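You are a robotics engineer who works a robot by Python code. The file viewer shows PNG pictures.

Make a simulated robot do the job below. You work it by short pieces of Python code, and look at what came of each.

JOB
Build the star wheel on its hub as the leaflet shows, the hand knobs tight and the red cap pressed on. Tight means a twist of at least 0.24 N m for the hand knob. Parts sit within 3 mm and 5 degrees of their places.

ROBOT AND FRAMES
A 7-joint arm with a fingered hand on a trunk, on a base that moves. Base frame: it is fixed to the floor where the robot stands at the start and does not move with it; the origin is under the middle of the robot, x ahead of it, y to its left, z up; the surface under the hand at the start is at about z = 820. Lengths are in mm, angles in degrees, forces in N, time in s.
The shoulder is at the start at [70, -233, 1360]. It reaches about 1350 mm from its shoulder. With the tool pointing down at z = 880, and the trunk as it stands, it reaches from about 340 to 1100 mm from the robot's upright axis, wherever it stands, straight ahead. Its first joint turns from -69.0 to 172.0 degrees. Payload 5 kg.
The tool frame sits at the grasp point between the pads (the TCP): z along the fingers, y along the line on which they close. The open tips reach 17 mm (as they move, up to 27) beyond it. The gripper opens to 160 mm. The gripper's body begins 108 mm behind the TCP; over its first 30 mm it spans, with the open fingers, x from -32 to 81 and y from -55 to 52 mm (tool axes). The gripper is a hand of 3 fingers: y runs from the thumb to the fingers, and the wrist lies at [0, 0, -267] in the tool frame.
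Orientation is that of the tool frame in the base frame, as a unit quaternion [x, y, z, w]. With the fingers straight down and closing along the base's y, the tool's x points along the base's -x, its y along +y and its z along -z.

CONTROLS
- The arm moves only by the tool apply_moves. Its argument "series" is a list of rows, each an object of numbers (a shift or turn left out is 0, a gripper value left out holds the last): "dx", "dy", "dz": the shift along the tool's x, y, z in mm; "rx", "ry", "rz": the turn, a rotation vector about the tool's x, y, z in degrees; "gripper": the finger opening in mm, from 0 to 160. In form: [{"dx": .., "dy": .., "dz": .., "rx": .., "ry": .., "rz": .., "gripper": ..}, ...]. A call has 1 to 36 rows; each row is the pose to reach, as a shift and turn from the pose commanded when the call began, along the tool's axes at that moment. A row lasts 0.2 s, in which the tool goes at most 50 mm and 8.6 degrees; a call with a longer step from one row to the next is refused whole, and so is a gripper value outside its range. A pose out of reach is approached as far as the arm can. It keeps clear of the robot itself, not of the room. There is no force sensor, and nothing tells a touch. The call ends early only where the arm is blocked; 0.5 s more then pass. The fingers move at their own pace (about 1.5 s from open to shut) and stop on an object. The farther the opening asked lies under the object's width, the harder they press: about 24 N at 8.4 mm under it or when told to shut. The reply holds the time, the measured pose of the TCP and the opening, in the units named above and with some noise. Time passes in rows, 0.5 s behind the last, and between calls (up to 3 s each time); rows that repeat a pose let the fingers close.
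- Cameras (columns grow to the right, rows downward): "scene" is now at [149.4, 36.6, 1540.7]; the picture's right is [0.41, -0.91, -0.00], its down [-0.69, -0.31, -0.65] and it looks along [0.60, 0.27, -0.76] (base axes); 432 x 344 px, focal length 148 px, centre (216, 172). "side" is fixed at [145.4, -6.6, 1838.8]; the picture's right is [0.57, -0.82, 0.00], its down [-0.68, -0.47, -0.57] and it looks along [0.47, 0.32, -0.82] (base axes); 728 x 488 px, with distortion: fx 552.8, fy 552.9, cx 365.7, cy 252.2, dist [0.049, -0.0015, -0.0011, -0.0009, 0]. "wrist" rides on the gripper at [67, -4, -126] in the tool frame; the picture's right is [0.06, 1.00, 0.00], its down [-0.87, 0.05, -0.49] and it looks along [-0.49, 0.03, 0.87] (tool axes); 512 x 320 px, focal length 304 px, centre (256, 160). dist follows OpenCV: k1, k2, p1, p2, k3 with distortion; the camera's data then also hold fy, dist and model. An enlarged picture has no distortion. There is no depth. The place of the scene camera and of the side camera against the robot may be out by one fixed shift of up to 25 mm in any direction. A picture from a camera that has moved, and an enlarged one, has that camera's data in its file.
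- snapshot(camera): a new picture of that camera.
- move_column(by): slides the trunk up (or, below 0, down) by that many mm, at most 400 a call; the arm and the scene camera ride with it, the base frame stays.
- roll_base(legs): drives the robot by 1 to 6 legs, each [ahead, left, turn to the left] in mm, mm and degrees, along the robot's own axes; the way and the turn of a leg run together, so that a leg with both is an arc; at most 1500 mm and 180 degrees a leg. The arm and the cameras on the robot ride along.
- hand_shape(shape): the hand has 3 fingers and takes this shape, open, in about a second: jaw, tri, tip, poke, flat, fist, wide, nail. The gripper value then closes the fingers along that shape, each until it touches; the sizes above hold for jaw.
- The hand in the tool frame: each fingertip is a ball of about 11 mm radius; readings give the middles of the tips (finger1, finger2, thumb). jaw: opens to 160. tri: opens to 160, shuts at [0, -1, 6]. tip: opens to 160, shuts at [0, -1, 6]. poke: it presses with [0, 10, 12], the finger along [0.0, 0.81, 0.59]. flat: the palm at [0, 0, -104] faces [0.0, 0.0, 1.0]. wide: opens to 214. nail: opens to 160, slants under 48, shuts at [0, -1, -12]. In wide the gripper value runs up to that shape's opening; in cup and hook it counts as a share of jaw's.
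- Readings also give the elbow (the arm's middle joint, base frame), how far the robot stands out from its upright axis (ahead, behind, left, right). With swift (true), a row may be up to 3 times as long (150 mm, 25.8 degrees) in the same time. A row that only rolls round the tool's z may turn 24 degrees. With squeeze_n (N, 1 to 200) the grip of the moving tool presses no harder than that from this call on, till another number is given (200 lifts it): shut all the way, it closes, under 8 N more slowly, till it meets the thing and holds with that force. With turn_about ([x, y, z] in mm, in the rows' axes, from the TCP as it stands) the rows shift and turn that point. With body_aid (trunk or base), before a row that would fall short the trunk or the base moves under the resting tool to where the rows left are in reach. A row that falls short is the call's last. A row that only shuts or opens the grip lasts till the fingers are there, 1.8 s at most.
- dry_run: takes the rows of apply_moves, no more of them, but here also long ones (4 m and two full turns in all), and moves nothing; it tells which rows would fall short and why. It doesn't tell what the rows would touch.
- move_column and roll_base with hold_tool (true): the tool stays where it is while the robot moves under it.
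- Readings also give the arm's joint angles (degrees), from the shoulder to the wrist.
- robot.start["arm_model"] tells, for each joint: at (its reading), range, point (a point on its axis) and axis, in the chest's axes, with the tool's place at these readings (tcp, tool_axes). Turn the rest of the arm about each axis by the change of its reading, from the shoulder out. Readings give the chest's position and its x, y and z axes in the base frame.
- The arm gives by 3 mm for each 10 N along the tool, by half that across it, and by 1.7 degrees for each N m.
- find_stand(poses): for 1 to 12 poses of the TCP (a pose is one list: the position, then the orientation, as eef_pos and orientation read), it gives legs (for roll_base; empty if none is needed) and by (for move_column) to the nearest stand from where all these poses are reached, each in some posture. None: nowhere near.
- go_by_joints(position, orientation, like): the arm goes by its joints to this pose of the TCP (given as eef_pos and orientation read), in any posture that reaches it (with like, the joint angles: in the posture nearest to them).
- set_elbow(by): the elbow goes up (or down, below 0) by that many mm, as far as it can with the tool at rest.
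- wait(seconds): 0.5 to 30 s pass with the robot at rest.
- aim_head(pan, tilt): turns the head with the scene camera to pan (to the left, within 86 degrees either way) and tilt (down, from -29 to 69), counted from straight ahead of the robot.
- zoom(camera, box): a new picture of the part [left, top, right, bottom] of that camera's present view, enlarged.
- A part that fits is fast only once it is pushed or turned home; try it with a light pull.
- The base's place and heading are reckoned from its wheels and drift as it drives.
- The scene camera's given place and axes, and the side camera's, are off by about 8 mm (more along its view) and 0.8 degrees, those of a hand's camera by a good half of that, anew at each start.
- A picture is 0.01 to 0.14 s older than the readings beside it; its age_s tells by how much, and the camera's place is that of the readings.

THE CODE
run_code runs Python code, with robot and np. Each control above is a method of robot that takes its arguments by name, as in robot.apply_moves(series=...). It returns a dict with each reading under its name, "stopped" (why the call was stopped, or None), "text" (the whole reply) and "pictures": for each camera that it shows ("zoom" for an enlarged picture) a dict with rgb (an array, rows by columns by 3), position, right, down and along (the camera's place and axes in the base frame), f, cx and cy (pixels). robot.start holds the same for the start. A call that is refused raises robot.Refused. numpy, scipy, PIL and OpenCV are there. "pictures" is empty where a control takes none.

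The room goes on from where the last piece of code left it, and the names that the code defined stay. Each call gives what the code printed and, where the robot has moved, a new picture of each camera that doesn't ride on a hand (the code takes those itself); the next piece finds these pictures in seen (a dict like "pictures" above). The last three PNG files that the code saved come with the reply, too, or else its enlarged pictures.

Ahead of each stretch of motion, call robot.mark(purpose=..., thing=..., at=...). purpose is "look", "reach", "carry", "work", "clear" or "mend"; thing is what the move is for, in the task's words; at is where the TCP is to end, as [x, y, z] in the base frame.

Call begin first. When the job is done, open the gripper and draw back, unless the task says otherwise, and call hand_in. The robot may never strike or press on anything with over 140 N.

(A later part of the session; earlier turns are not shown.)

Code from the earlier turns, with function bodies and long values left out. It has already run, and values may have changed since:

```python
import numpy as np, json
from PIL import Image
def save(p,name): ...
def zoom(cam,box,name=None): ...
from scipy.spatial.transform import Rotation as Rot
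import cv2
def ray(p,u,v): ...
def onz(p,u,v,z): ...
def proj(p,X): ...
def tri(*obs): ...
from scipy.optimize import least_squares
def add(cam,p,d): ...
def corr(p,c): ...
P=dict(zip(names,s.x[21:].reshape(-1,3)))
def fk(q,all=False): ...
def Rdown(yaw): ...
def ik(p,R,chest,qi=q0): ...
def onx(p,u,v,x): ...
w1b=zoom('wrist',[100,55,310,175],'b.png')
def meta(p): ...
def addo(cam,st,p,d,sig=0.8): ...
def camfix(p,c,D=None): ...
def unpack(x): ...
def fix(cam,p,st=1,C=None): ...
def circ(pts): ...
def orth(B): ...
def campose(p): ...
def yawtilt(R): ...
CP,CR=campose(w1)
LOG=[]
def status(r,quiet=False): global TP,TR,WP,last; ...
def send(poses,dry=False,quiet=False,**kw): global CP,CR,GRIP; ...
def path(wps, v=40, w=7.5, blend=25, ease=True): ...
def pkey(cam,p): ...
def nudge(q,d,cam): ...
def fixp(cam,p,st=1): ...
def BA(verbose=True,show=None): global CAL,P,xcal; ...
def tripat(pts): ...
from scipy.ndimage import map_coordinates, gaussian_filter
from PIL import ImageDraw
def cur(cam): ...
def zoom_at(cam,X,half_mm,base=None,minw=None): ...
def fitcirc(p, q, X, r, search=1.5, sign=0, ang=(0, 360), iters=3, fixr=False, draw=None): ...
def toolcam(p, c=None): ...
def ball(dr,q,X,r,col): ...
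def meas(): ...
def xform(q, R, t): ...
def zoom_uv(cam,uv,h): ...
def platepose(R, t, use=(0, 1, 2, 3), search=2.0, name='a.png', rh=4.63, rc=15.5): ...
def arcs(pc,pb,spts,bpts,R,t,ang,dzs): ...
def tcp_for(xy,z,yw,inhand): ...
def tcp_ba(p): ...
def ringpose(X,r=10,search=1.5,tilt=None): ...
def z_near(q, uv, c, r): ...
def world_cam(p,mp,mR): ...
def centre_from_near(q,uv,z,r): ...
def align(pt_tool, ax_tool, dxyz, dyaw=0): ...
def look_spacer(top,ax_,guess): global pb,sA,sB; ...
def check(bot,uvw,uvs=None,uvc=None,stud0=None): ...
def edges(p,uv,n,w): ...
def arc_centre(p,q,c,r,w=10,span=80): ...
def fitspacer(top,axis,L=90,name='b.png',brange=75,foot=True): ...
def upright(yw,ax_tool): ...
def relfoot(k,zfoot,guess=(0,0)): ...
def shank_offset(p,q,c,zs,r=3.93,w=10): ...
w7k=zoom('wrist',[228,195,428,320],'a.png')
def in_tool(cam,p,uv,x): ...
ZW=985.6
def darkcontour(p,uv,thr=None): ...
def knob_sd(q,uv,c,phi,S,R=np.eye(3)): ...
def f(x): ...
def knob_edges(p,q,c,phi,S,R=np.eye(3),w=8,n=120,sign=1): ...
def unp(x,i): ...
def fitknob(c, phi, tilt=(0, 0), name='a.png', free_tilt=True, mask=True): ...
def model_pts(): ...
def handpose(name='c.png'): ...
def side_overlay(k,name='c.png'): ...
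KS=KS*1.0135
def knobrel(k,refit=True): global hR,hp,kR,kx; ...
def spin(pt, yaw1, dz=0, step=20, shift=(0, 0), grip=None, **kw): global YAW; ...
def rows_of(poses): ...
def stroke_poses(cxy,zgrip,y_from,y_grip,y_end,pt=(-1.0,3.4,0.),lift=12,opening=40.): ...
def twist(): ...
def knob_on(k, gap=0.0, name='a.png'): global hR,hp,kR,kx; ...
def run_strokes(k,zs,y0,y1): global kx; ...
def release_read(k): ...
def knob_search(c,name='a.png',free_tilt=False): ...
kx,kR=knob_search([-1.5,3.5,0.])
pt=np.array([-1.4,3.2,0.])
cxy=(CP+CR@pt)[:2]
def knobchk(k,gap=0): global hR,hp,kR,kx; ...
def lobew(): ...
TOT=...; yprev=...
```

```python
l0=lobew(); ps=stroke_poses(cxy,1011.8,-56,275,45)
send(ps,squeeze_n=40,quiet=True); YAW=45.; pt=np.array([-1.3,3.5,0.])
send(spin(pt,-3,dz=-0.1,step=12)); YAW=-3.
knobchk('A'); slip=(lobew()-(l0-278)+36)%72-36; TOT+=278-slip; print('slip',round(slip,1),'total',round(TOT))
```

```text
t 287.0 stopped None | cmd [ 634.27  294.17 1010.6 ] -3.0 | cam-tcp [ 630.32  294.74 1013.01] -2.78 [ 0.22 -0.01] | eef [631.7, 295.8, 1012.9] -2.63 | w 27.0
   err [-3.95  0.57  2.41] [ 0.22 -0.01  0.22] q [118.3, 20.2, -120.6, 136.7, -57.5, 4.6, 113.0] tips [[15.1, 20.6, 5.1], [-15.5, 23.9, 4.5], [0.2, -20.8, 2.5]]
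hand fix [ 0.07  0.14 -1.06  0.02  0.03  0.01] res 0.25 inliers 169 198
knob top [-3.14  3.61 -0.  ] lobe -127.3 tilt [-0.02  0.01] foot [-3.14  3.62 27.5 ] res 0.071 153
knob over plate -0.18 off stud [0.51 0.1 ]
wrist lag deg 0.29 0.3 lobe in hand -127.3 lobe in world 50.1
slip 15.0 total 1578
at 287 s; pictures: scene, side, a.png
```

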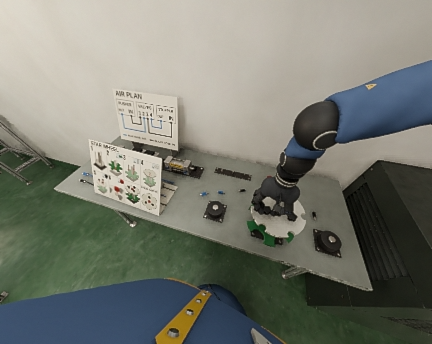

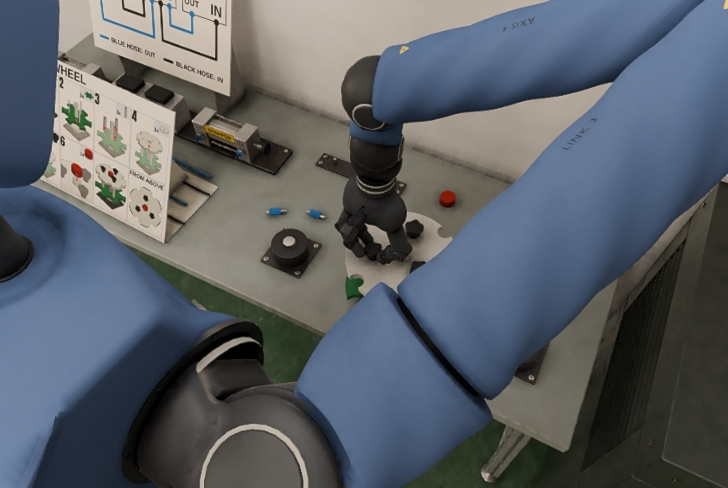

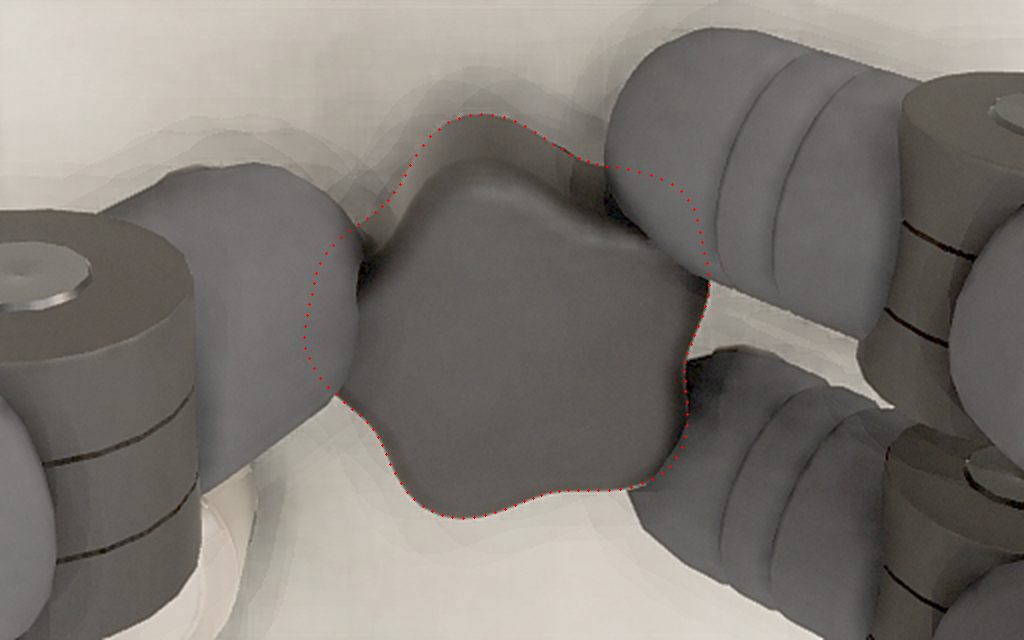

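```python
l0=lobew(); send(spin(pt,-21,dz=0,step=9)); YAW=-21.
knobchk('A'); slip=(lobew()-(l0-18)+36)%72-36; TOT+=18-slip; print('slip',round(slip,1),'total',round(TOT))
```

```text
t 287.7 stopped None | cmd [ 633.28  294.8  1010.6 ] -21.0 | cam-tcp [ 628.68  296.38 1011.6 ] -20.44 [-0.04  0.29] | eef [628.8, 297.1, 1011.7] -20.51 | w 27.0
   err [-4.6   1.58  0.99] [-0.04  0.29  0.56] q [117.8, 19.9, -120.2, 136.6, -58.0, 4.6, 131.1] tips [[14.1, 17.9, 5.1], [-14.8, 25.0, 6.5], [0.2, -20.8, 2.5]]
hand fix [ 0.02  0.09  0.43 -0.09 -0.12  0.22] res 0.27 inliers 166 227
knob top [-4.55  3.62 -0.  ] lobe -117.4 tilt [-1.12  0.13] foot [-4.49  4.15 27.49] res 0.077 152
knob over plate -0.04 off stud [ 0.4  -0.13]
wrist lag deg 0.53 0.75 lobe in hand -117.4 lobe in world 42.4
slip 10.3 total 1586
at 288 s; pictures: scene, side, a.png
```

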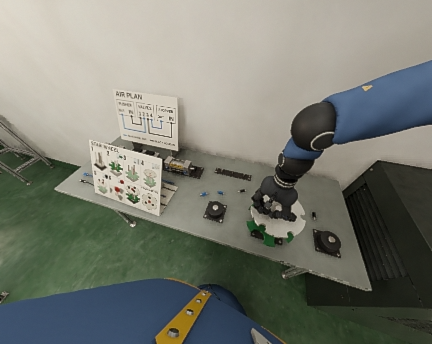

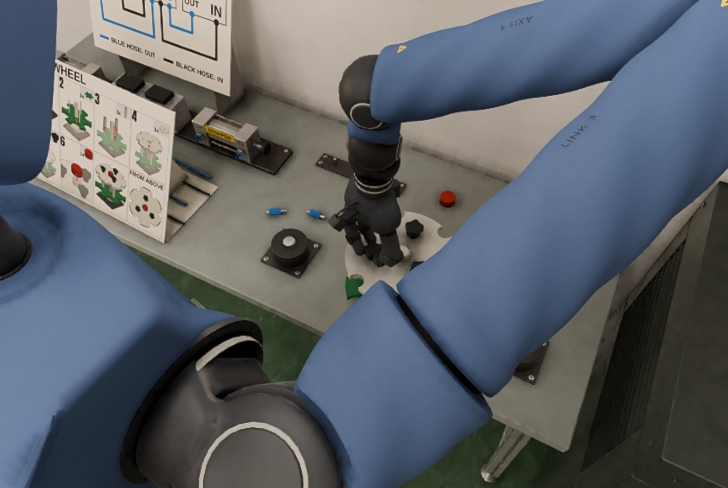

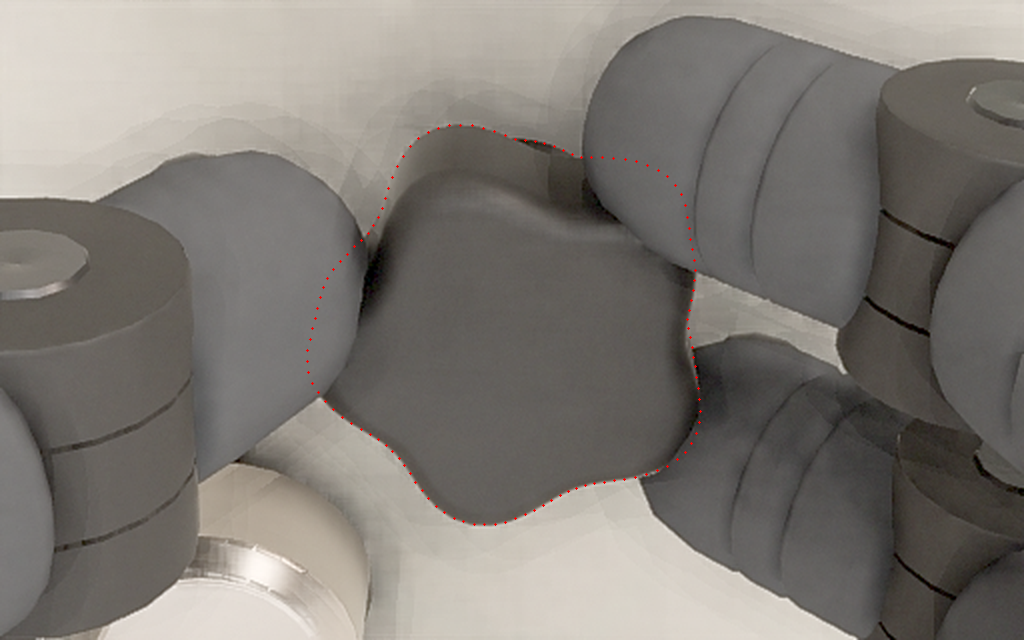

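```python
release_read('A')
cs=zoom_at('side',P['cap'],25); save(cs,'b.png')
print(P['cap'])
```

```text
t 288.8 stopped None | cmd [ 633.28  294.8  1010.6 ] -21.0 | cam-tcp [ 631.32  296.61 1012.47] -21.18 [-0.1   0.06] | eef [630.3, 295.8, 1013.4] -21.2 | w 41.6
   err [-1.96  1.82  1.87] [-0.1   0.06 -0.18] q [117.9, 19.9, -120.2, 136.5, -58.1, 4.5, 131.7] tips [[15.0, 31.4, 6.0], [-15.4, 29.8, 6.1], [-0.4, -30.1, 3.5]]
hand fix [ 0.3   0.32 -1.08 -0.07  0.    0.  ] res 0.3 inliers 175 242
knob top [-2.13  3.18 -0.19] lobe -116.1 tilt [-0.06  0.43] foot [-1.92  3.2  27.31] res 0.04 180
knob over plate -0.07 off stud [ 0.37 -0.05]
wrist lag deg -0.19 -0.19 lobe in hand -116.1 lobe in world 42.7
spring 0.94 0.72 0.6 N m 0.55 shift [ 2.36 -0.3  -0.23]
[955.71 303.25 837.62]
at 289 s; pictures: scene, side, a.png, b.png
```

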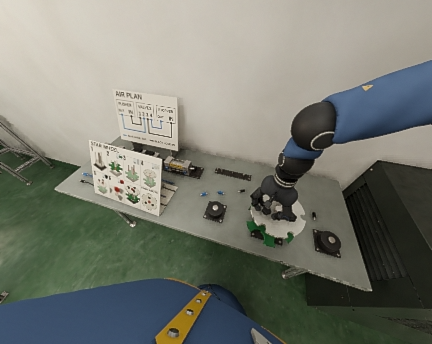

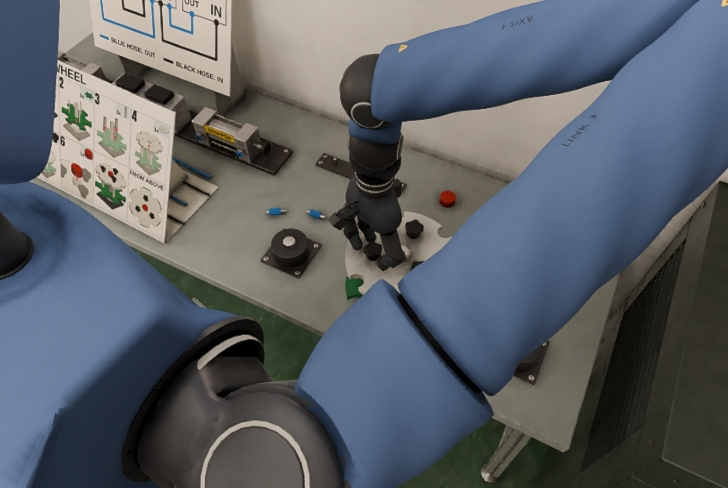

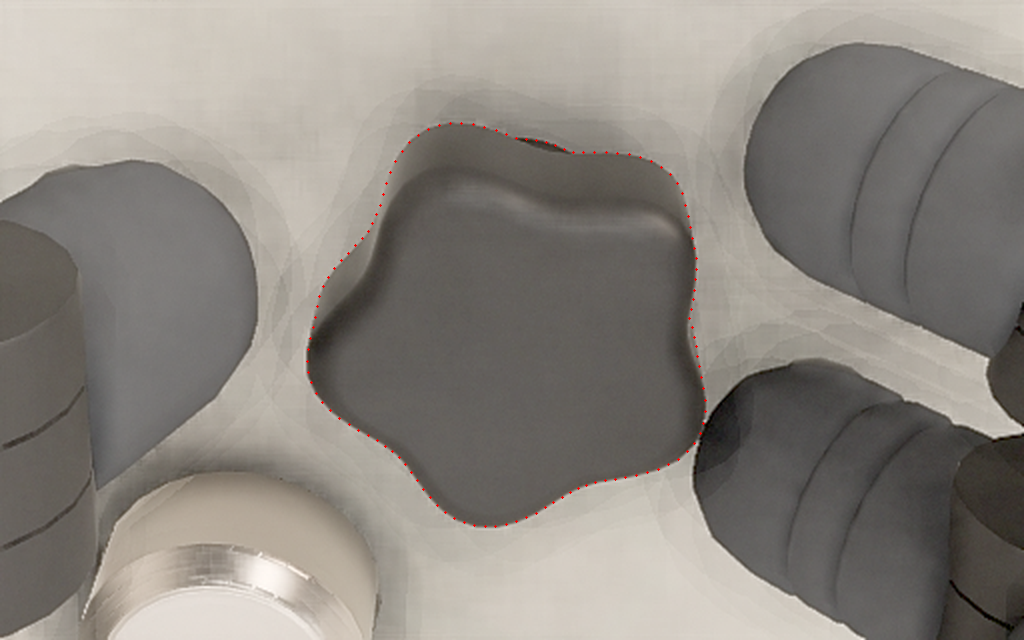

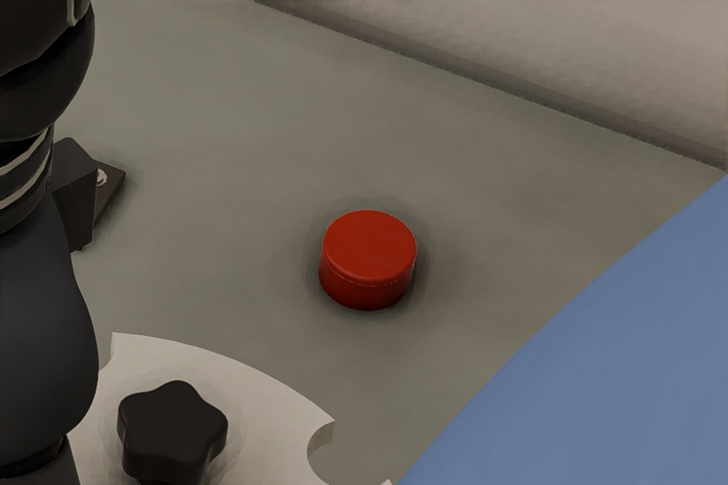

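```python
def redcontour(p,uv):
    a=gaussian_filter(p['rgb'].astype(float),(0.6,0.6,0)); red=(a[...,0]-(a[...,1]+a[...,2])/2)/(a[...,0]+12); S=4
    big=cv2.resize(red,None,fx=S,fy=S,interpolation=cv2.INTER_CUBIC); cs_,_=cv2.findContours((big>0.36).astype('uint8'),cv2.RETR_EXTERNAL,cv2.CHAIN_APPROX_NONE)
    c=max(cs_,key=lambda c:cv2.pointPolygonTest(c,(float(uv[0]*S),float(uv[1]*S)),True)); return ((c[:,0,:]+0.5)/S)[::6]
def cap_sd(q,uv,c,r,h,e,R=np.eye(3)):
    d=q['along']+((uv[:,0]-q['cx'])/q['f'])[:,None]*q['right']+((uv[:,1]-q['cy'])/q['f'])[:,None]*q['down']; d=d@R; o=(q['position']-c)@R
    t=np.linspace(0,np.pi/2,7); zs=np.r_[-e*(1-np.sin(t))[::-1],np.linspace(-e,-h,12)[1:]]; ins=np.r_[e*(1-np.cos(t))[::-1],np.zeros(11)]
    X=o+d[:,None,:]*((zs[None,:]-o[2])/d[:,2:3])[:,:,None]; return (np.hypot(X[...,0],X[...,1])-r+ins).min(1)
V=[(cs,fixp('side',cs,1)),(w1b,fixp('wrist',w1b)),(w7k,fixp('wrist',w7k))]; CT=[redcontour(p,proj(q,P['cap'])[0]) for p,q in V]
s=least_squares(lambda x:np.concatenate([cap_sd(q,uv,x[:3]+np.r_[x[5+2*i:7+2*i],0],x[3],x[4],1.5) for i,((p,q),uv) in enumerate(zip(V,CT))]+[x[5:]*0.15,[(x[2]-x[4]-820)*0.5]]),np.r_[P['cap'],17.5,18,np.zeros(6)],loss='soft_l1',f_scale=0.15)
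print(s.x,np.median(np.abs(s.fun))); CAPC=s.x[:3].copy(); CR_,CH=s.x[3:5]
```

```text
[955.97 303.09 838.65  18.49  19.29  -0.2   -0.28   0.25   0.15  -0.05   0.12] 0.08347052556861101
at 289 s; pictures: none, as the robot has not moved
```

```python
import inspect
ps=cur('side'); save(ps,'a.png')
p=zoom_at('side',CAPC,60); save(p,'b.png')
p=cur('wrist'); save(p,'c.png')
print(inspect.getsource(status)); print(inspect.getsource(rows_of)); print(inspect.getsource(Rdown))
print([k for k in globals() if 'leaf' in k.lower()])
import os; print(os.listdir('.'))
```

```text
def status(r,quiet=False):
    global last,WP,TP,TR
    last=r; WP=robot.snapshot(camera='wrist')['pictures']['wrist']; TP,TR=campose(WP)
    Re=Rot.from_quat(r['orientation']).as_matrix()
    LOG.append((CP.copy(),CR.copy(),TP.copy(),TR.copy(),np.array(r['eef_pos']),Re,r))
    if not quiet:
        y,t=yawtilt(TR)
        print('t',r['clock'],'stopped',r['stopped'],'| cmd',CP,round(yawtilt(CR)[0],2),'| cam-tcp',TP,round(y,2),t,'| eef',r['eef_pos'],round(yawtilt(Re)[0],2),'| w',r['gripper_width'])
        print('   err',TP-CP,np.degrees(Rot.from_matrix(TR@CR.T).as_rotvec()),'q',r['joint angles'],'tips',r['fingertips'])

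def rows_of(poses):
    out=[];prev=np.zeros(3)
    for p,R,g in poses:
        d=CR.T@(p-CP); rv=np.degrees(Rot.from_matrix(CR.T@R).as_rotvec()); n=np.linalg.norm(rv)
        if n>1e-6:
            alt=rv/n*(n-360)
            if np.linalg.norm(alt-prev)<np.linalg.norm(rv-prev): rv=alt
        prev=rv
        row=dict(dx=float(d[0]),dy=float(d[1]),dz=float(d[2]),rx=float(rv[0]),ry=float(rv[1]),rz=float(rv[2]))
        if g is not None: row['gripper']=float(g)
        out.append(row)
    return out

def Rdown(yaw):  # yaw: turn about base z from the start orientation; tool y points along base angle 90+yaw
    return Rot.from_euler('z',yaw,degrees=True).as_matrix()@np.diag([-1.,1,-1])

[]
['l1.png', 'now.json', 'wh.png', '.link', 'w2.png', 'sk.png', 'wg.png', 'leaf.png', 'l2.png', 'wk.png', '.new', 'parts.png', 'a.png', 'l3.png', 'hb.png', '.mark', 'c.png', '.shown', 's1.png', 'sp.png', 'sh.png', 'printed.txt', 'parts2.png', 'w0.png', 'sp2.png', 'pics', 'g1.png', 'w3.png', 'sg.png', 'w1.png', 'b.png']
at 289 s; pictures: a.png, b.png, c.png
```

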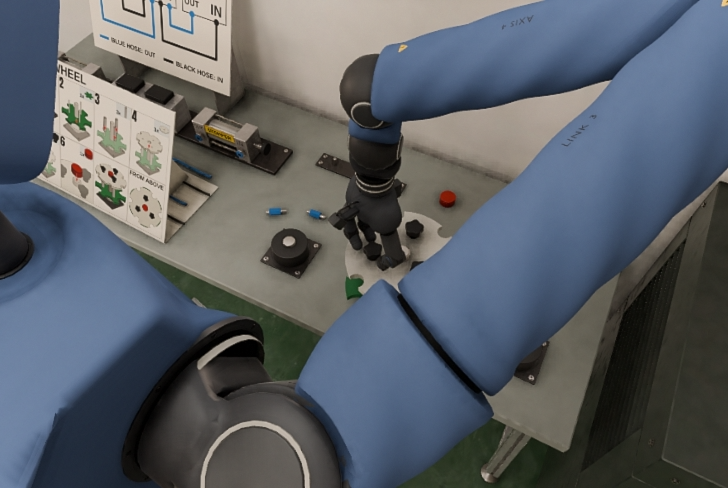

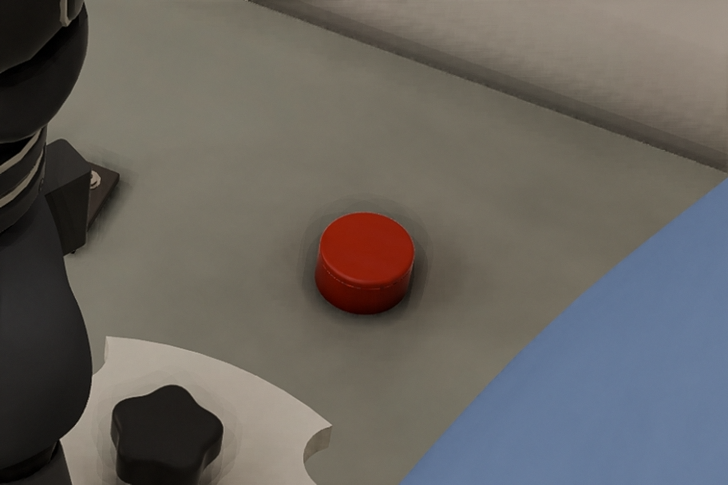

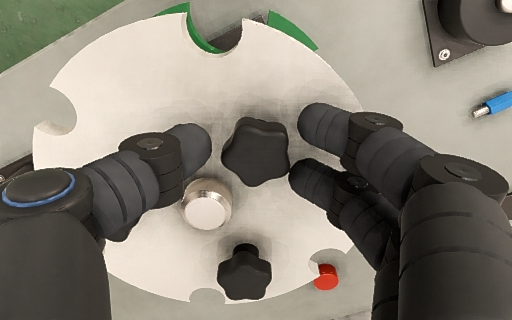

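View /tmp/leaf.png

```text
The path /tmp/leaf.png does not exist. Please provide a valid path.
```

```python
print(os.getcwd())
p=zoom('side',[30,120,200,240],'a.png')
Image.open('l2.png').save('b.png'); Image.open('l3.png').save('c.png')
print(robot.start['arm_model'])
```

```text
/workdir/runs/start0
{'at': [116.79, 30.27, -101.56, 111.52, -83.74, 21.99, 80.13], 'range': [[-66.0, 170.0], [-23.0, 147.0], [-147.0, 147.0], [2.0, 144.0], [-84.0, 84.0], [-115.0, 115.0], [-172.0, 172.0]], 'point': [[63.8, -140.9, 1.3], [63.8, -228.9, 1.6], [193.4, -313.6, 68.0], [515.8, -479.4, 224.7], [639.9, -73.1, 194.9], [675.4, -79.6, 107.9], [675.9, -79.9, 52.9]], 'axis': [[0.0, -1.0, 0.0032], [0.4548, -0.0028, -0.8906], [0.7691, -0.5029, 0.3944], [-0.3557, 0.176, 0.9179], [0.9103, -0.1574, 0.3829], [0.1718, 0.9851, -0.0035], [0.0084, -0.005, -1.0]], 'slides': [False, False, False, False, False, False, False], 'tcp': [677.6, -81.0, -158.8], 'tool_axes': [[-1.0, 0.0003, -0.0084], [0.0003, 1.0, -0.005], [0.0084, -0.005, -1.0]]}
at 289 s; pictures: a.png, b.png, c.png
```

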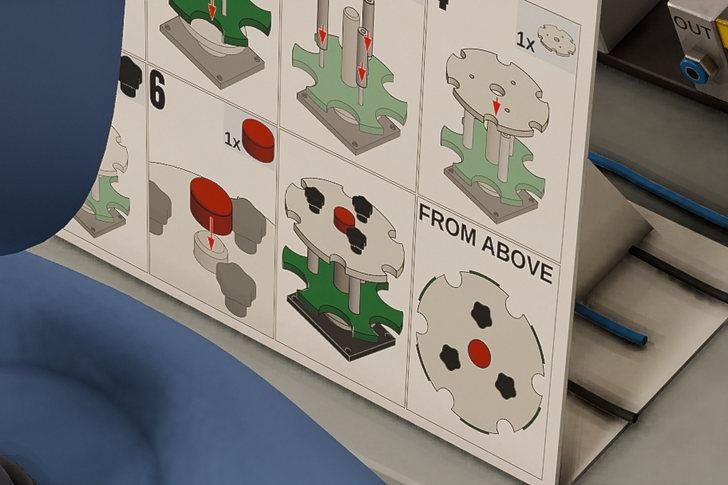

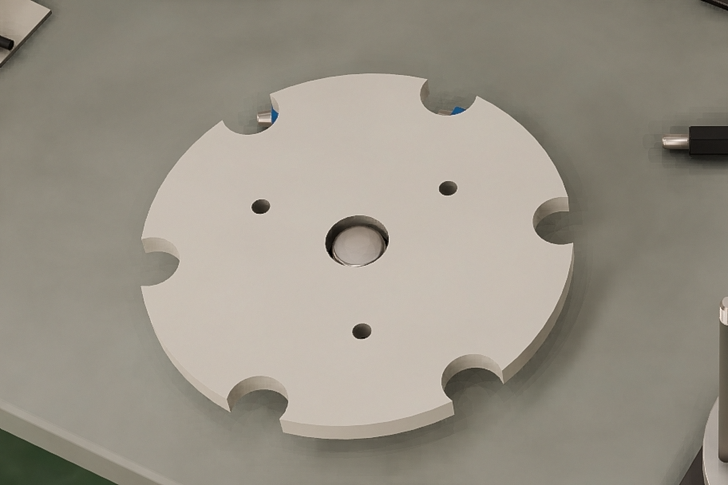

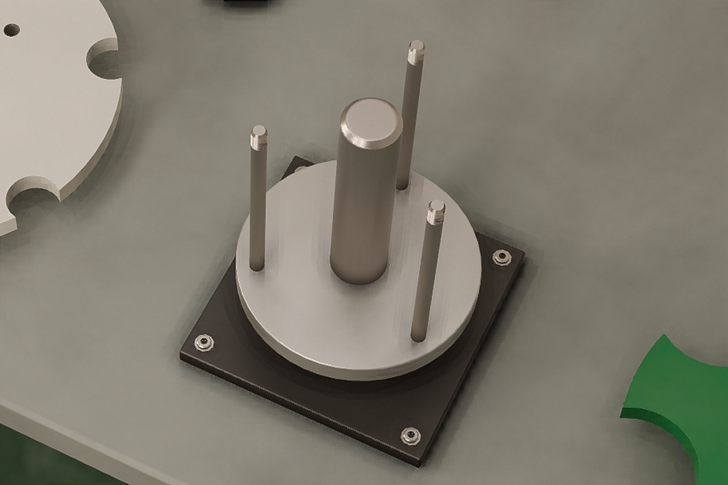

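```python
print(sorted({(l[6]['gripper_width'],tuple(t[2] for t in l[6]['fingertips'])) for l in LOG if l[6]['shape']=='wide' and 30<l[6]['gripper_width']<80})[::3])
YAW=37.
OFF=np.array([-2.5,1.7,1.2])
tg=tcp_for(CAPC[:2],839.7,YAW,np.array([-1.3,3.5]))
hov=tg+[0,0,32]-OFF
wps=[(CP+[0,0,24],CR,None,14),(CP+[45,1,42],-14,44,30),([810,298,1040],10,52),([905,301,975],30,58),(hov+[-6,0,32],YAW,58,34),(hov,YAW,58,20)]
ps=path(wps); print(len(ps),tg,hov)
send(ps,dry=True)
```

```text
[(38.6, (5.8, 5.6, 3.7)), (41.0, (7.2, 5.3, 3.5)), (54.9, (6.4, 5.8, 4.9))]
15 [957.04 299.51 839.7 ] [959.54 297.81 870.5 ]
15 every row is in reach
fingertips at the last pose, as now bent (base frame): [[926.0, 314.0, 866.0], [951.0, 332.0, 866.0], [975.0, 274.0, 868.0]]
at 289 s; pictures: scene, side
```

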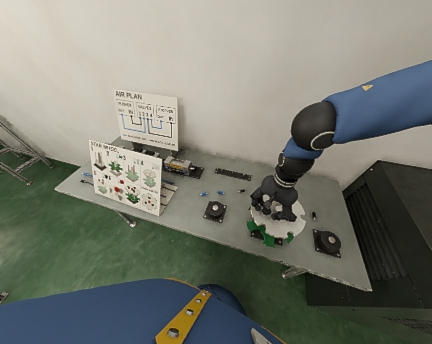

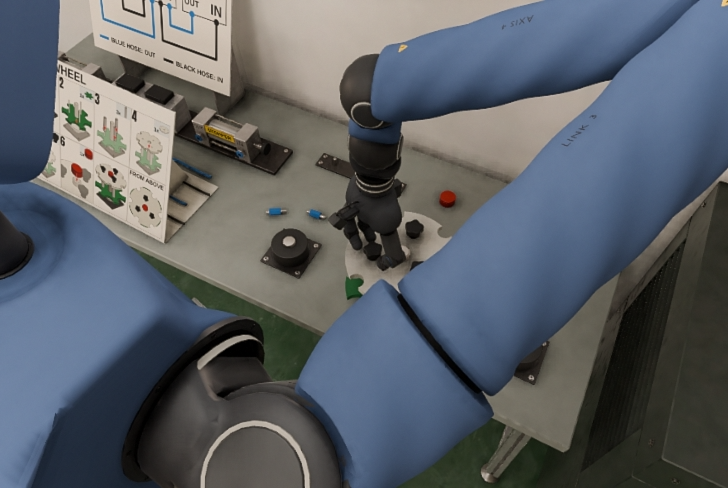

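```python
robot.mark(purpose='reach',thing='red cap',at=[float(v) for v in tg])
r=send(ps)
save(WP,'a.png')
q=toolcam(WP); mp,mR=meas(); ct=mR.T@(CAPC-mp); uv=proj(q,ct)[0]; print(ct,uv)
box=[int(uv[0]-64),int(uv[1]-30),int(uv[0]+64),int(uv[1]+50)]
pz=zoom('wrist',box,'b.png'); qz=toolcam(pz)
cu=redcontour(pz,proj(qz,ct)[0])
Rt=mR.T  # world axes in the tool frame
s=least_squares(lambda x:cap_sd(qz,cu,x[:3],CR_,CH,1.5,Rt),ct,loss='cauchy',f_scale=0.2)
print('free fit',s.x,np.median(np.abs(s.fun)),mp+mR@s.x)
s2=least_squares(lambda x:cap_sd(qz,cu,np.r_[x,ct[2]],CR_,CH,1.5,Rt),ct[:2],loss='cauchy',f_scale=0.2)
print('z fixed',s2.x,np.median(np.abs(s2.fun)),mp+mR@np.r_[s2.x,ct[2]])
```

```text
t 292.4 stopped None | cmd [959.54 297.81 870.5 ] 37.0 | cam-tcp [957.89 301.2  870.99] 36.91 [-0.03  0.09] | eef [956.7, 299.7, 871.6] 36.83 | w 57.8
   err [-1.65  3.39  0.49] [-0.03  0.09 -0.09] q [101.9, 14.6, -126.2, 88.9, -57.2, 11.9, 37.0] tips [[14.8, 39.4, 5.8], [-14.8, 38.7, 6.5], [-0.4, -39.7, 3.3]]
[-0.58  2.89 32.65] [256.94 128.42]
free fit [-0.43  3.33 31.99] 0.06891213176806235 [955.58 303.36 839.31]
z fixed [-0.78  3.37] 0.10037373812799369 [955.84 303.59 838.65]
at 292 s; pictures: scene, side, a.png, b.png
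```

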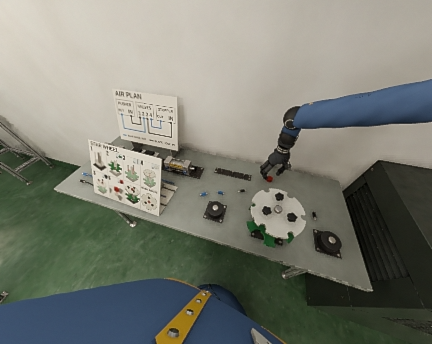

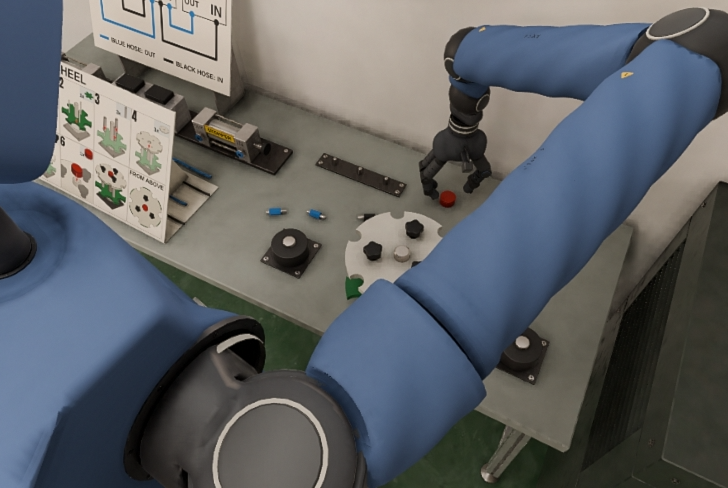

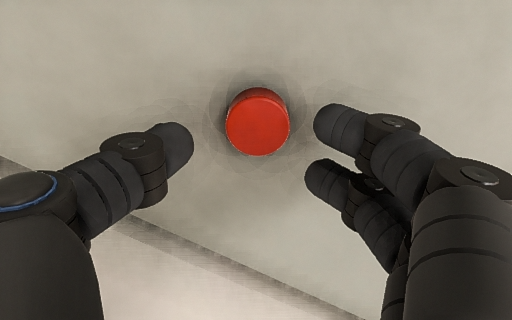

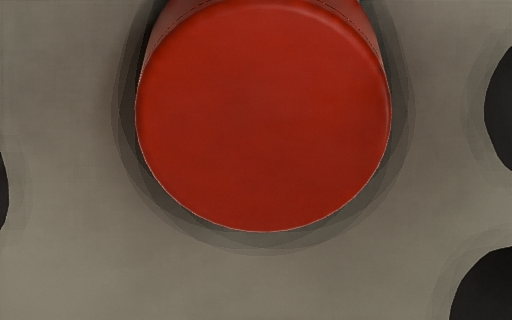

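```python
ct=(s.x+np.r_[s2.x,ct[2]])/2
d=mR@(ct-np.array([-1.3,3.5,0.2])); print(d)
g=CP+d
ps=path([(g+[0,0,8],CR,52,14),(g,CR,48,8)])
ps+= [(g,CR,42),(g,CR,35),(g,CR,0)]
r=send(ps,squeeze_n=16)
save(WP,'a.png')
def capfit(c0,name='b.png',tilt=False,Rt=None):
    q=toolcam(WP); uv=proj(q,c0)[0]
    box=[int(uv[0]-88),int(uv[1]-62),int(uv[0]+88),int(uv[1]+48)]
    pz=zoom('wrist',box); qz=toolcam(pz); cu=redcontour(pz,proj(qz,c0)[0])
    Rt=np.diag([1.,-1,-1]) if Rt is None else Rt
    Rf=lambda x: Rot.from_rotvec(np.radians([x[3],x[4],0])).as_matrix()@Rt
    x=np.r_[c0,0,0]
    for fs in (1,0.4,0.15):
        s=least_squares(lambda x:np.r_[cap_sd(qz,cu,x[:3],CR_,CH,1.5,Rf(x)),x[3:]*(0.05 if tilt else 5)],x,loss='cauchy',f_scale=fs); x=s.x
    im=Image.fromarray(pz['rgb']); dr=ImageDraw.Draw(im); t=np.linspace(0,2*np.pi,120)
    for zz,rr in ((0,CR_-1.5),(-CH,CR_)):
        for u,v in proj(qz,x[:3]+(Rf(x)@np.array([rr*np.cos(t),rr*np.sin(t),zz+0*t])).T): dr.point((u,v),fill=(0,255,255))
    for (u,v),e in zip(cu,s.fun): dr.point((u,v),fill=(0,255,0) if abs(e)<0.25 else (255,255,0))
    if name: im.resize((1024,640)).save(name)
    print('cap',x,'res',np.median(np.abs(s.fun)).round(3),(np.abs(s.fun)<0.25).mean().round(2))
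    return x[:3],Rf(x)
c,Rc=capfit(np.array([-1.3,3.5,0.2]))
c2,Rc2=capfit(c,'c.png',True)
mp,mR=meas(); print(mp+mR@c)
```

```text
[ -0.52  -0.56 -32.12]
t 295.0 stopped None | cmd [959.02 297.26 838.38] 37.0 | cam-tcp [955.83 300.63 838.38] 36.82 [-0.03  0.1 ] | eef [955.5, 299.1, 838.9] 36.72 | w 30.0
   err [-3.19  3.37  0.  ] [-0.03  0.1  -0.18] q [99.5, 14.3, -126.7, 87.7, -56.1, 10.2, 36.5] tips [[14.1, 23.8, 4.8], [-15.6, 25.8, 5.9], [-0.4, -23.7, 3.3]]
cap [-2.84  4.24 -0.82  2.28  4.26] res 0.102 0.66
cap [-2.76  4.22 -0.8   2.3   3.84] res 0.112 0.66
[955.41 304.96 839.46]
at 295 s; pictures: scene, side, a.png, b.png, c.png
```

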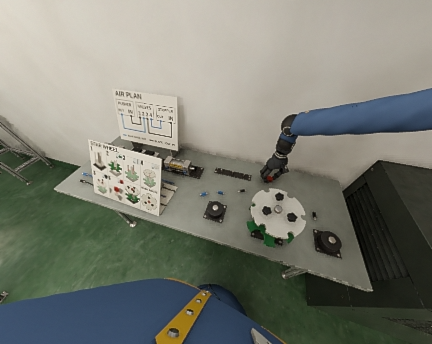

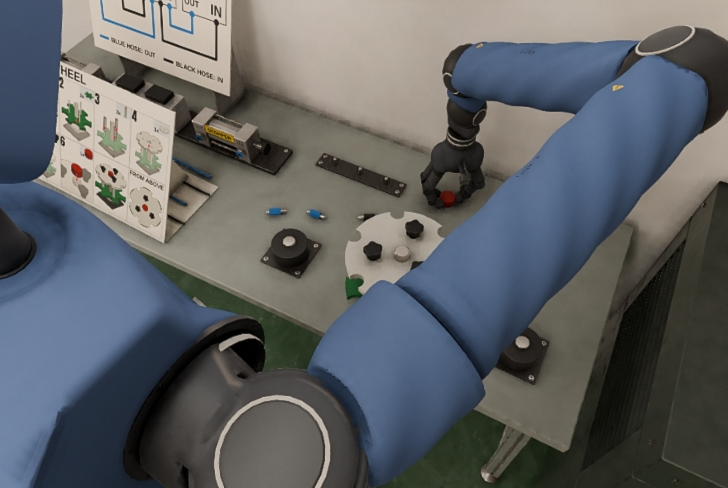

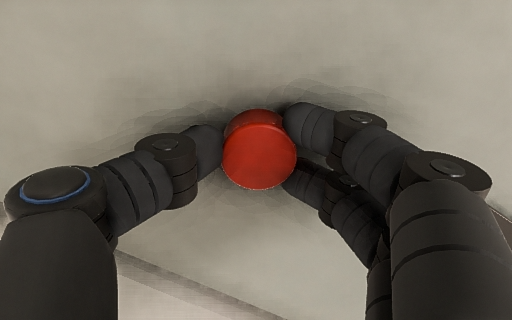

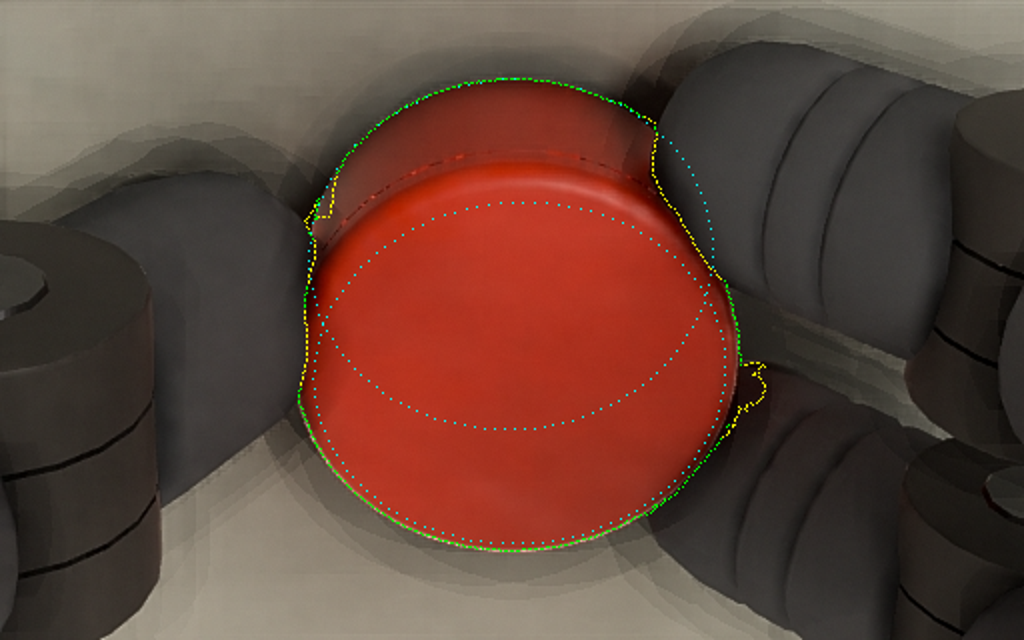

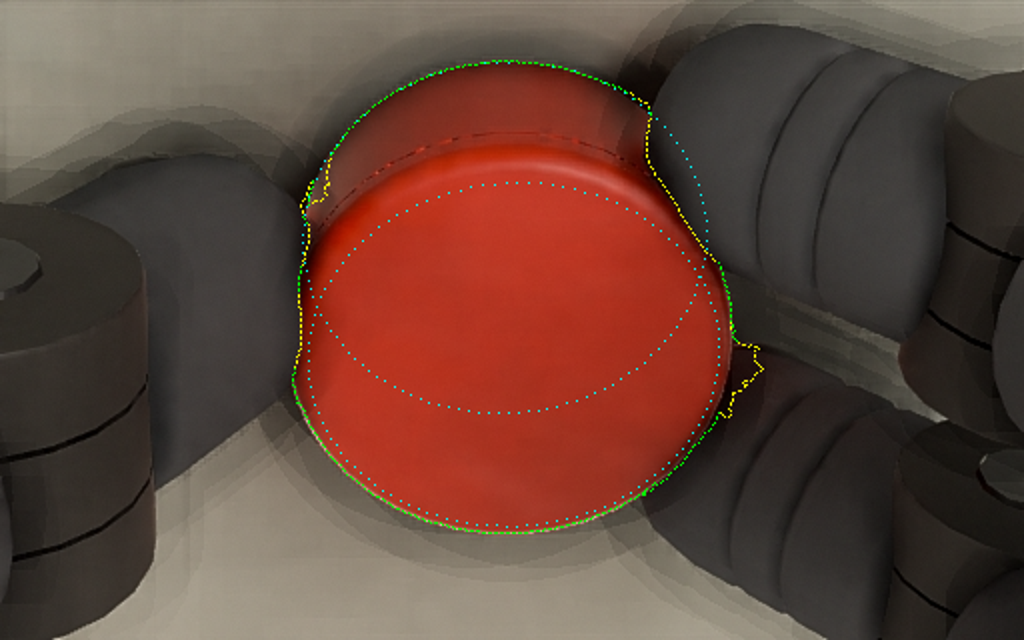

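```python
pside=zoom_at('side',CAPC,30); psc=zoom_at('scene',CAPC,30)
ims=[]
for cam,p in (('side',pside),('scene',psc)):
    q=fixp(cam,p,1); cu=redcontour(p,proj(q,CAPC)[0])
    im=Image.fromarray(p['rgb']); dr=ImageDraw.Draw(im); t=np.linspace(0,2*np.pi,90)
    for zz,rr in ((-2,CR_),(-CH,CR_)):
        for u,v in proj(q,CAPC+np.array([rr*np.cos(t),rr*np.sin(t),zz+0*t]).T): dr.point((u,v),fill=(0,255,255))
    ims.append(im)
    if cam=='side':
        Rf=lambda x: Rot.from_rotvec(np.radians([x[2],x[3],0])).as_matrix()
        x=np.r_[CAPC[:2],0,0]
        for fs in (1,.4,.2):
            s=least_squares(lambda x:cap_sd(q,cu,np.r_[x[:2],839.],CR_,CH,1.5,Rf(x)),x,loss='cauchy',f_scale=fs); x=s.x
        print(cam,x,np.median(np.abs(s.fun)))
ims[0].save('a.png'); ims[1].resize((864,688)).save('b.png')
print('wrist axis in world',mR@Rc2[:,2], np.degrees((mR@Rc2[:,2])[:2]))
print(os.listdir('pics')[-10:],len(os.listdir('pics')))
```

```text
side [955.15 303.57  -2.61  -1.27] 0.10465352139512163
wrist axis in world [0.03 0.07 1.  ] [1.81 4.17]
['668_side.json', '131_zoom.json', '346_zoom.json', '766_wrist.png', '035_wrist.png', '854_side.json', '935_zoom.json', '542_zoom.png', '564_zoom.json', '123_zoom.png'] 1880
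at 295 s; pictures: a.png, b.png
```

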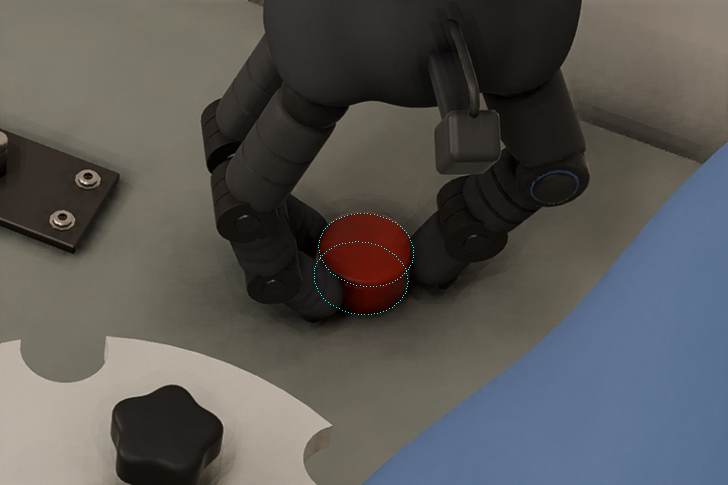

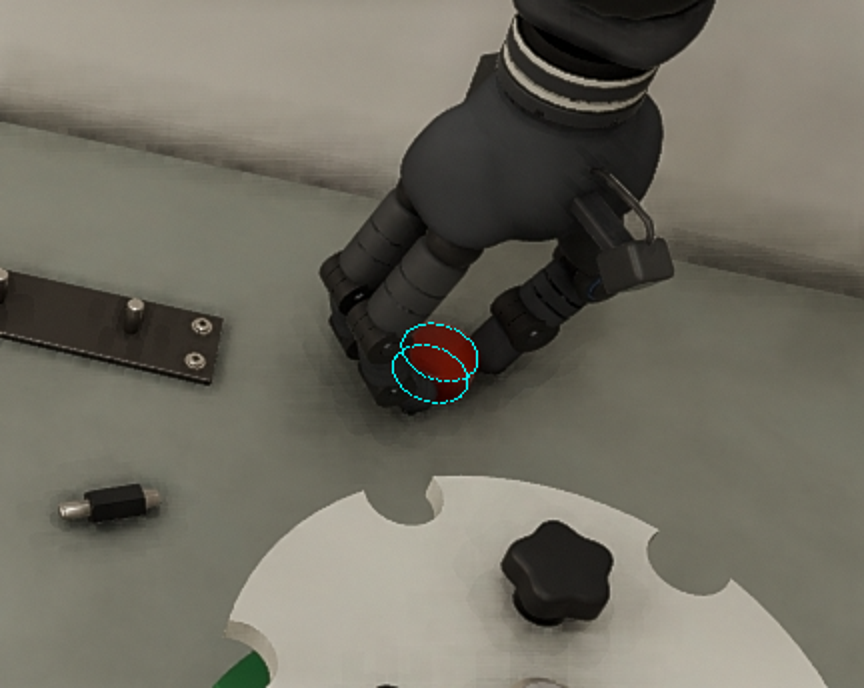

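```python
SH=np.array([665.9,256.8,1001.3])
inh=np.array([-2.2,4.0,-0.6])
tg=tcp_for(SH[:2],1014.,YAW,inh)
hov=tcp_for(SH[:2],1001.3+8+CH-0.6,YAW,inh)-OFF
robot.mark(purpose='carry',thing='red cap',at=[float(v) for v in tg])
wps=[(CP+[0,0,25],CR,None,20),([925,294,950],YAW),([865,285,1030],YAW),([790,272,1056],YAW),(hov+[22,3,24],YAW,None,36),(hov+[3,0,12],YAW,None,22),(hov,YAW,None,14)]
ps=path(wps); print(len(ps),hov)
r=send(ps)
save(WP,'a.png')
c2,Rc2=capfit(c,'b.png',True)
hp,hR=handpose('c.png'); print(hp,yawtilt(hR),hp+hR@c2,hp+hR@(c2+Rc2@[0,0,-CH]),np.degrees((hR@Rc2[:,2])[:2]))
```

```text
14 [ 669.05  250.58 1026.79]
t 298.3 stopped None | cmd [ 669.05  250.58 1026.79] 37.0 | cam-tcp [ 667.96  251.41 1029.84] 36.77 [ 0.02 -0.03] | eef [666.7, 252.2, 1029.4] 36.72 | w 30.1
   err [-1.09  0.82  3.06] [ 0.02 -0.03 -0.23] q [116.8, 28.1, -117.4, 134.6, -64.1, 7.2, 65.4] tips [[14.1, 23.8, 4.8], [-15.6, 25.8, 5.9], [-0.4, -23.7, 3.3]]
cap [-3.01  4.16 -0.83  2.33  3.89] res 0.166 0.59
hand fix [ 0.83 -0.19  0.66 -0.    0.01  0.  ] res 0.19 inliers 145 151
[ 668.16  251.62 1030.28] (np.float64(36.74847799403944), array([-0.01,  0.05])) [ 668.08  256.76 1031.11] [ 667.49  255.34 1011.88] [1.77 4.2 ]
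at 298 s; pictures: scene, side, a.png, b.png, c.png
```

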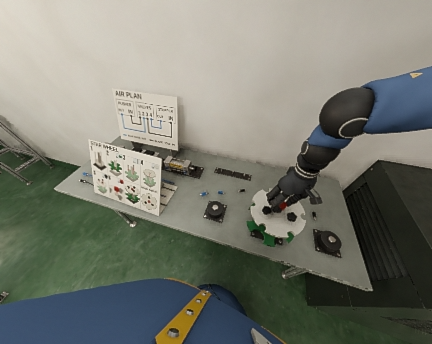

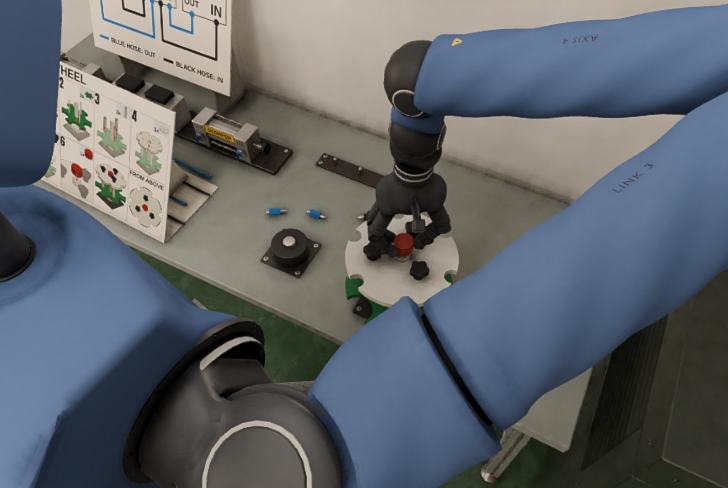

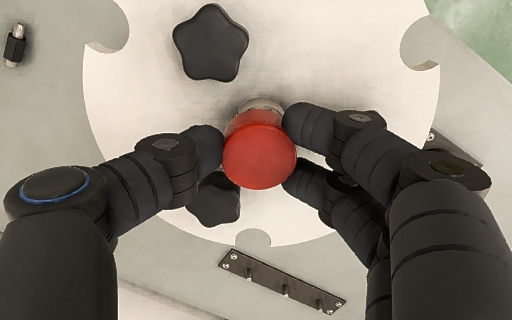

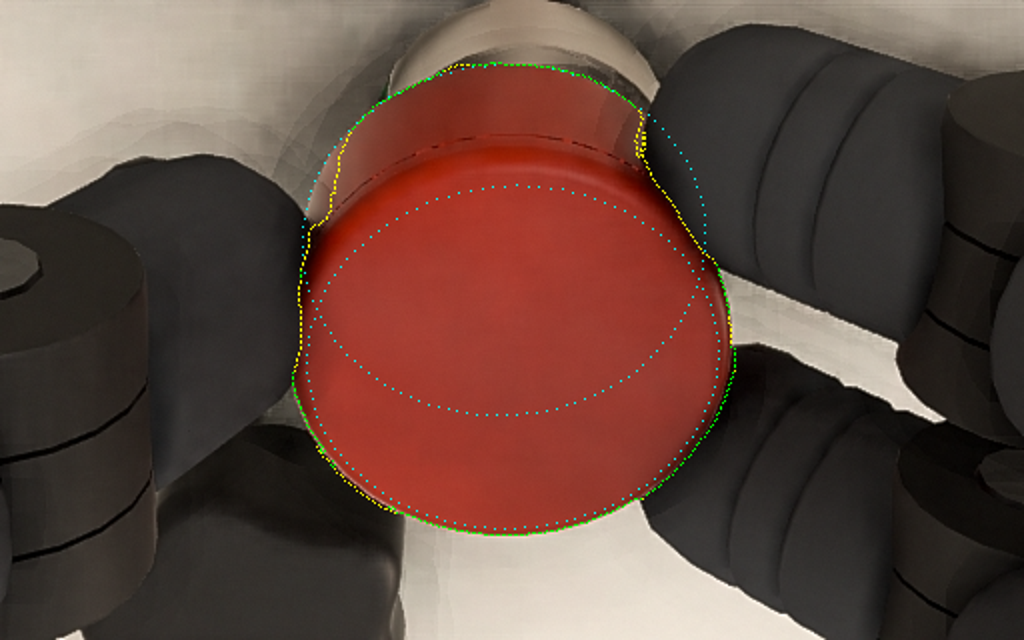

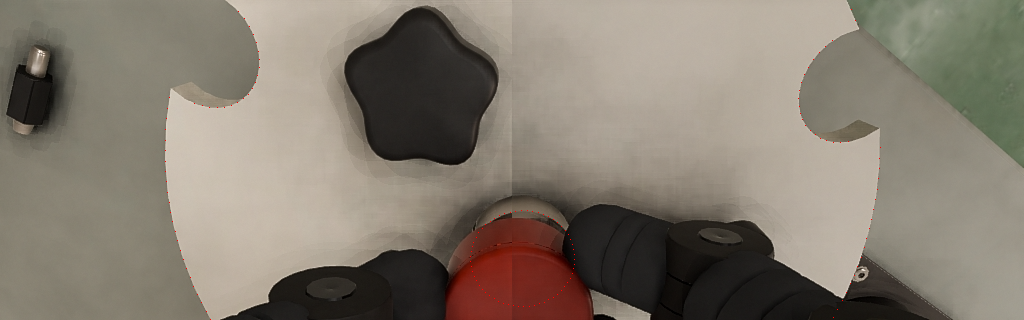

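```python
import json,glob
fs=sorted(glob.glob('pics/*.png'),key=os.path.getmtime)[-32:]
for f in fs:
    j=json.load(open(f[:-4]+'.json')); print(f,Image.open(f).size,np.round(j.get('position'),1),round(j['f']))
pside=zoom_at('side',SH+[0,0,15],30); psc=zoom_at('scene',SH+[0,0,15],30)
save(pside,'a.png'); Image.fromarray(psc['rgb']).resize((864,688)).save('b.png')
```

```text
pics/881_zoom.png (512, 320) [ 587.2  351.1 1140.4] 608
pics/601_zoom.png (728, 485) [ 145.4   -6.5 1838.8] 3314
pics/644_zoom.png (512, 320) [ 576.3  195.3 1138.7] 608
pics/646_wrist.png (512, 320) [ 576.3  195.3 1138.7] 304
pics/142_side.png (728, 488) [ 145.4   -6.5 1838.8] 553
pics/806_side.png (728, 488) [ 145.4   -6.5 1838.8] 553
pics/786_wrist.png (512, 320) [ 689.   323.8 1140.1] 304
pics/904_scene.png (432, 344) [ 287.8  375.3 1542.1] 148
pics/730_zoom.png (512, 320) [ 683.7  322.7 1141.3] 608
pics/394_zoom.png (512, 320) [ 578.7  473.9 1032.3] 1802
pics/724_zoom.png (512, 320) [ 683.   321.7 1141.2] 608
pics/500_wrist.png (512, 320) [ 650.6  276.2 1156.1] 304
pics/492_side.png (728, 488) [ 145.4   -6.5 1838.8] 553
pics/293_wrist.png (512, 320) [ 655.1  273.7 1196. ] 304
pics/680_scene.png (432, 344) [ 287.9  374.1 1536.3] 148
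pics/804_wrist.png (512, 320) [ 650.2  282.6 1139.5] 304
pics/558_side.png (728, 488) [ 145.4   -6.5 1838.8] 553
pics/093_wrist.png (512, 320) [ 639.5  194.3 1124. ] 304
pics/000_side.png (728, 488) [ 145.4   -6.6 1838.8] 553
pics/823_wrist.png (512, 320) [914.3 612.3 973.5] 304
pics/332_wrist.png (512, 320) [ 831.8  596.1 1024.8] 304
pics/266_side.png (728, 488) [ 145.4   -6.5 1838.8] 553
pics/960_wrist.png (512, 320) [ 616.5  208.2 1155.9] 304
pics/086_zoom.png (512, 320) [ 638.9  196.2 1149.9] 1650
pics/294_zoom.png (512, 320) [ 655.1  273.7 1196. ] 1352
pics/723_zoom.png (512, 320) [ 683.   321.7 1141.2] 608
pics/702_wrist.png (512, 320) [ 782.   237.1 1147.1] 304
pics/149_zoom.png (432, 344) [ 287.6  373.7 1535.5] 1277
pics/766_wrist.png (512, 320) [ 651.4  280.6 1137.7] 304
pics/035_wrist.png (512, 320) [ 762.4  244.6 1319.1] 304
pics/542_zoom.png (512, 320) [ 660.4  140.3 1142.9] 608
pics/123_zoom.png (512, 320) [ 897.6  387.1 1074.8] 1832
at 298 s; pictures: a.png, b.png
```

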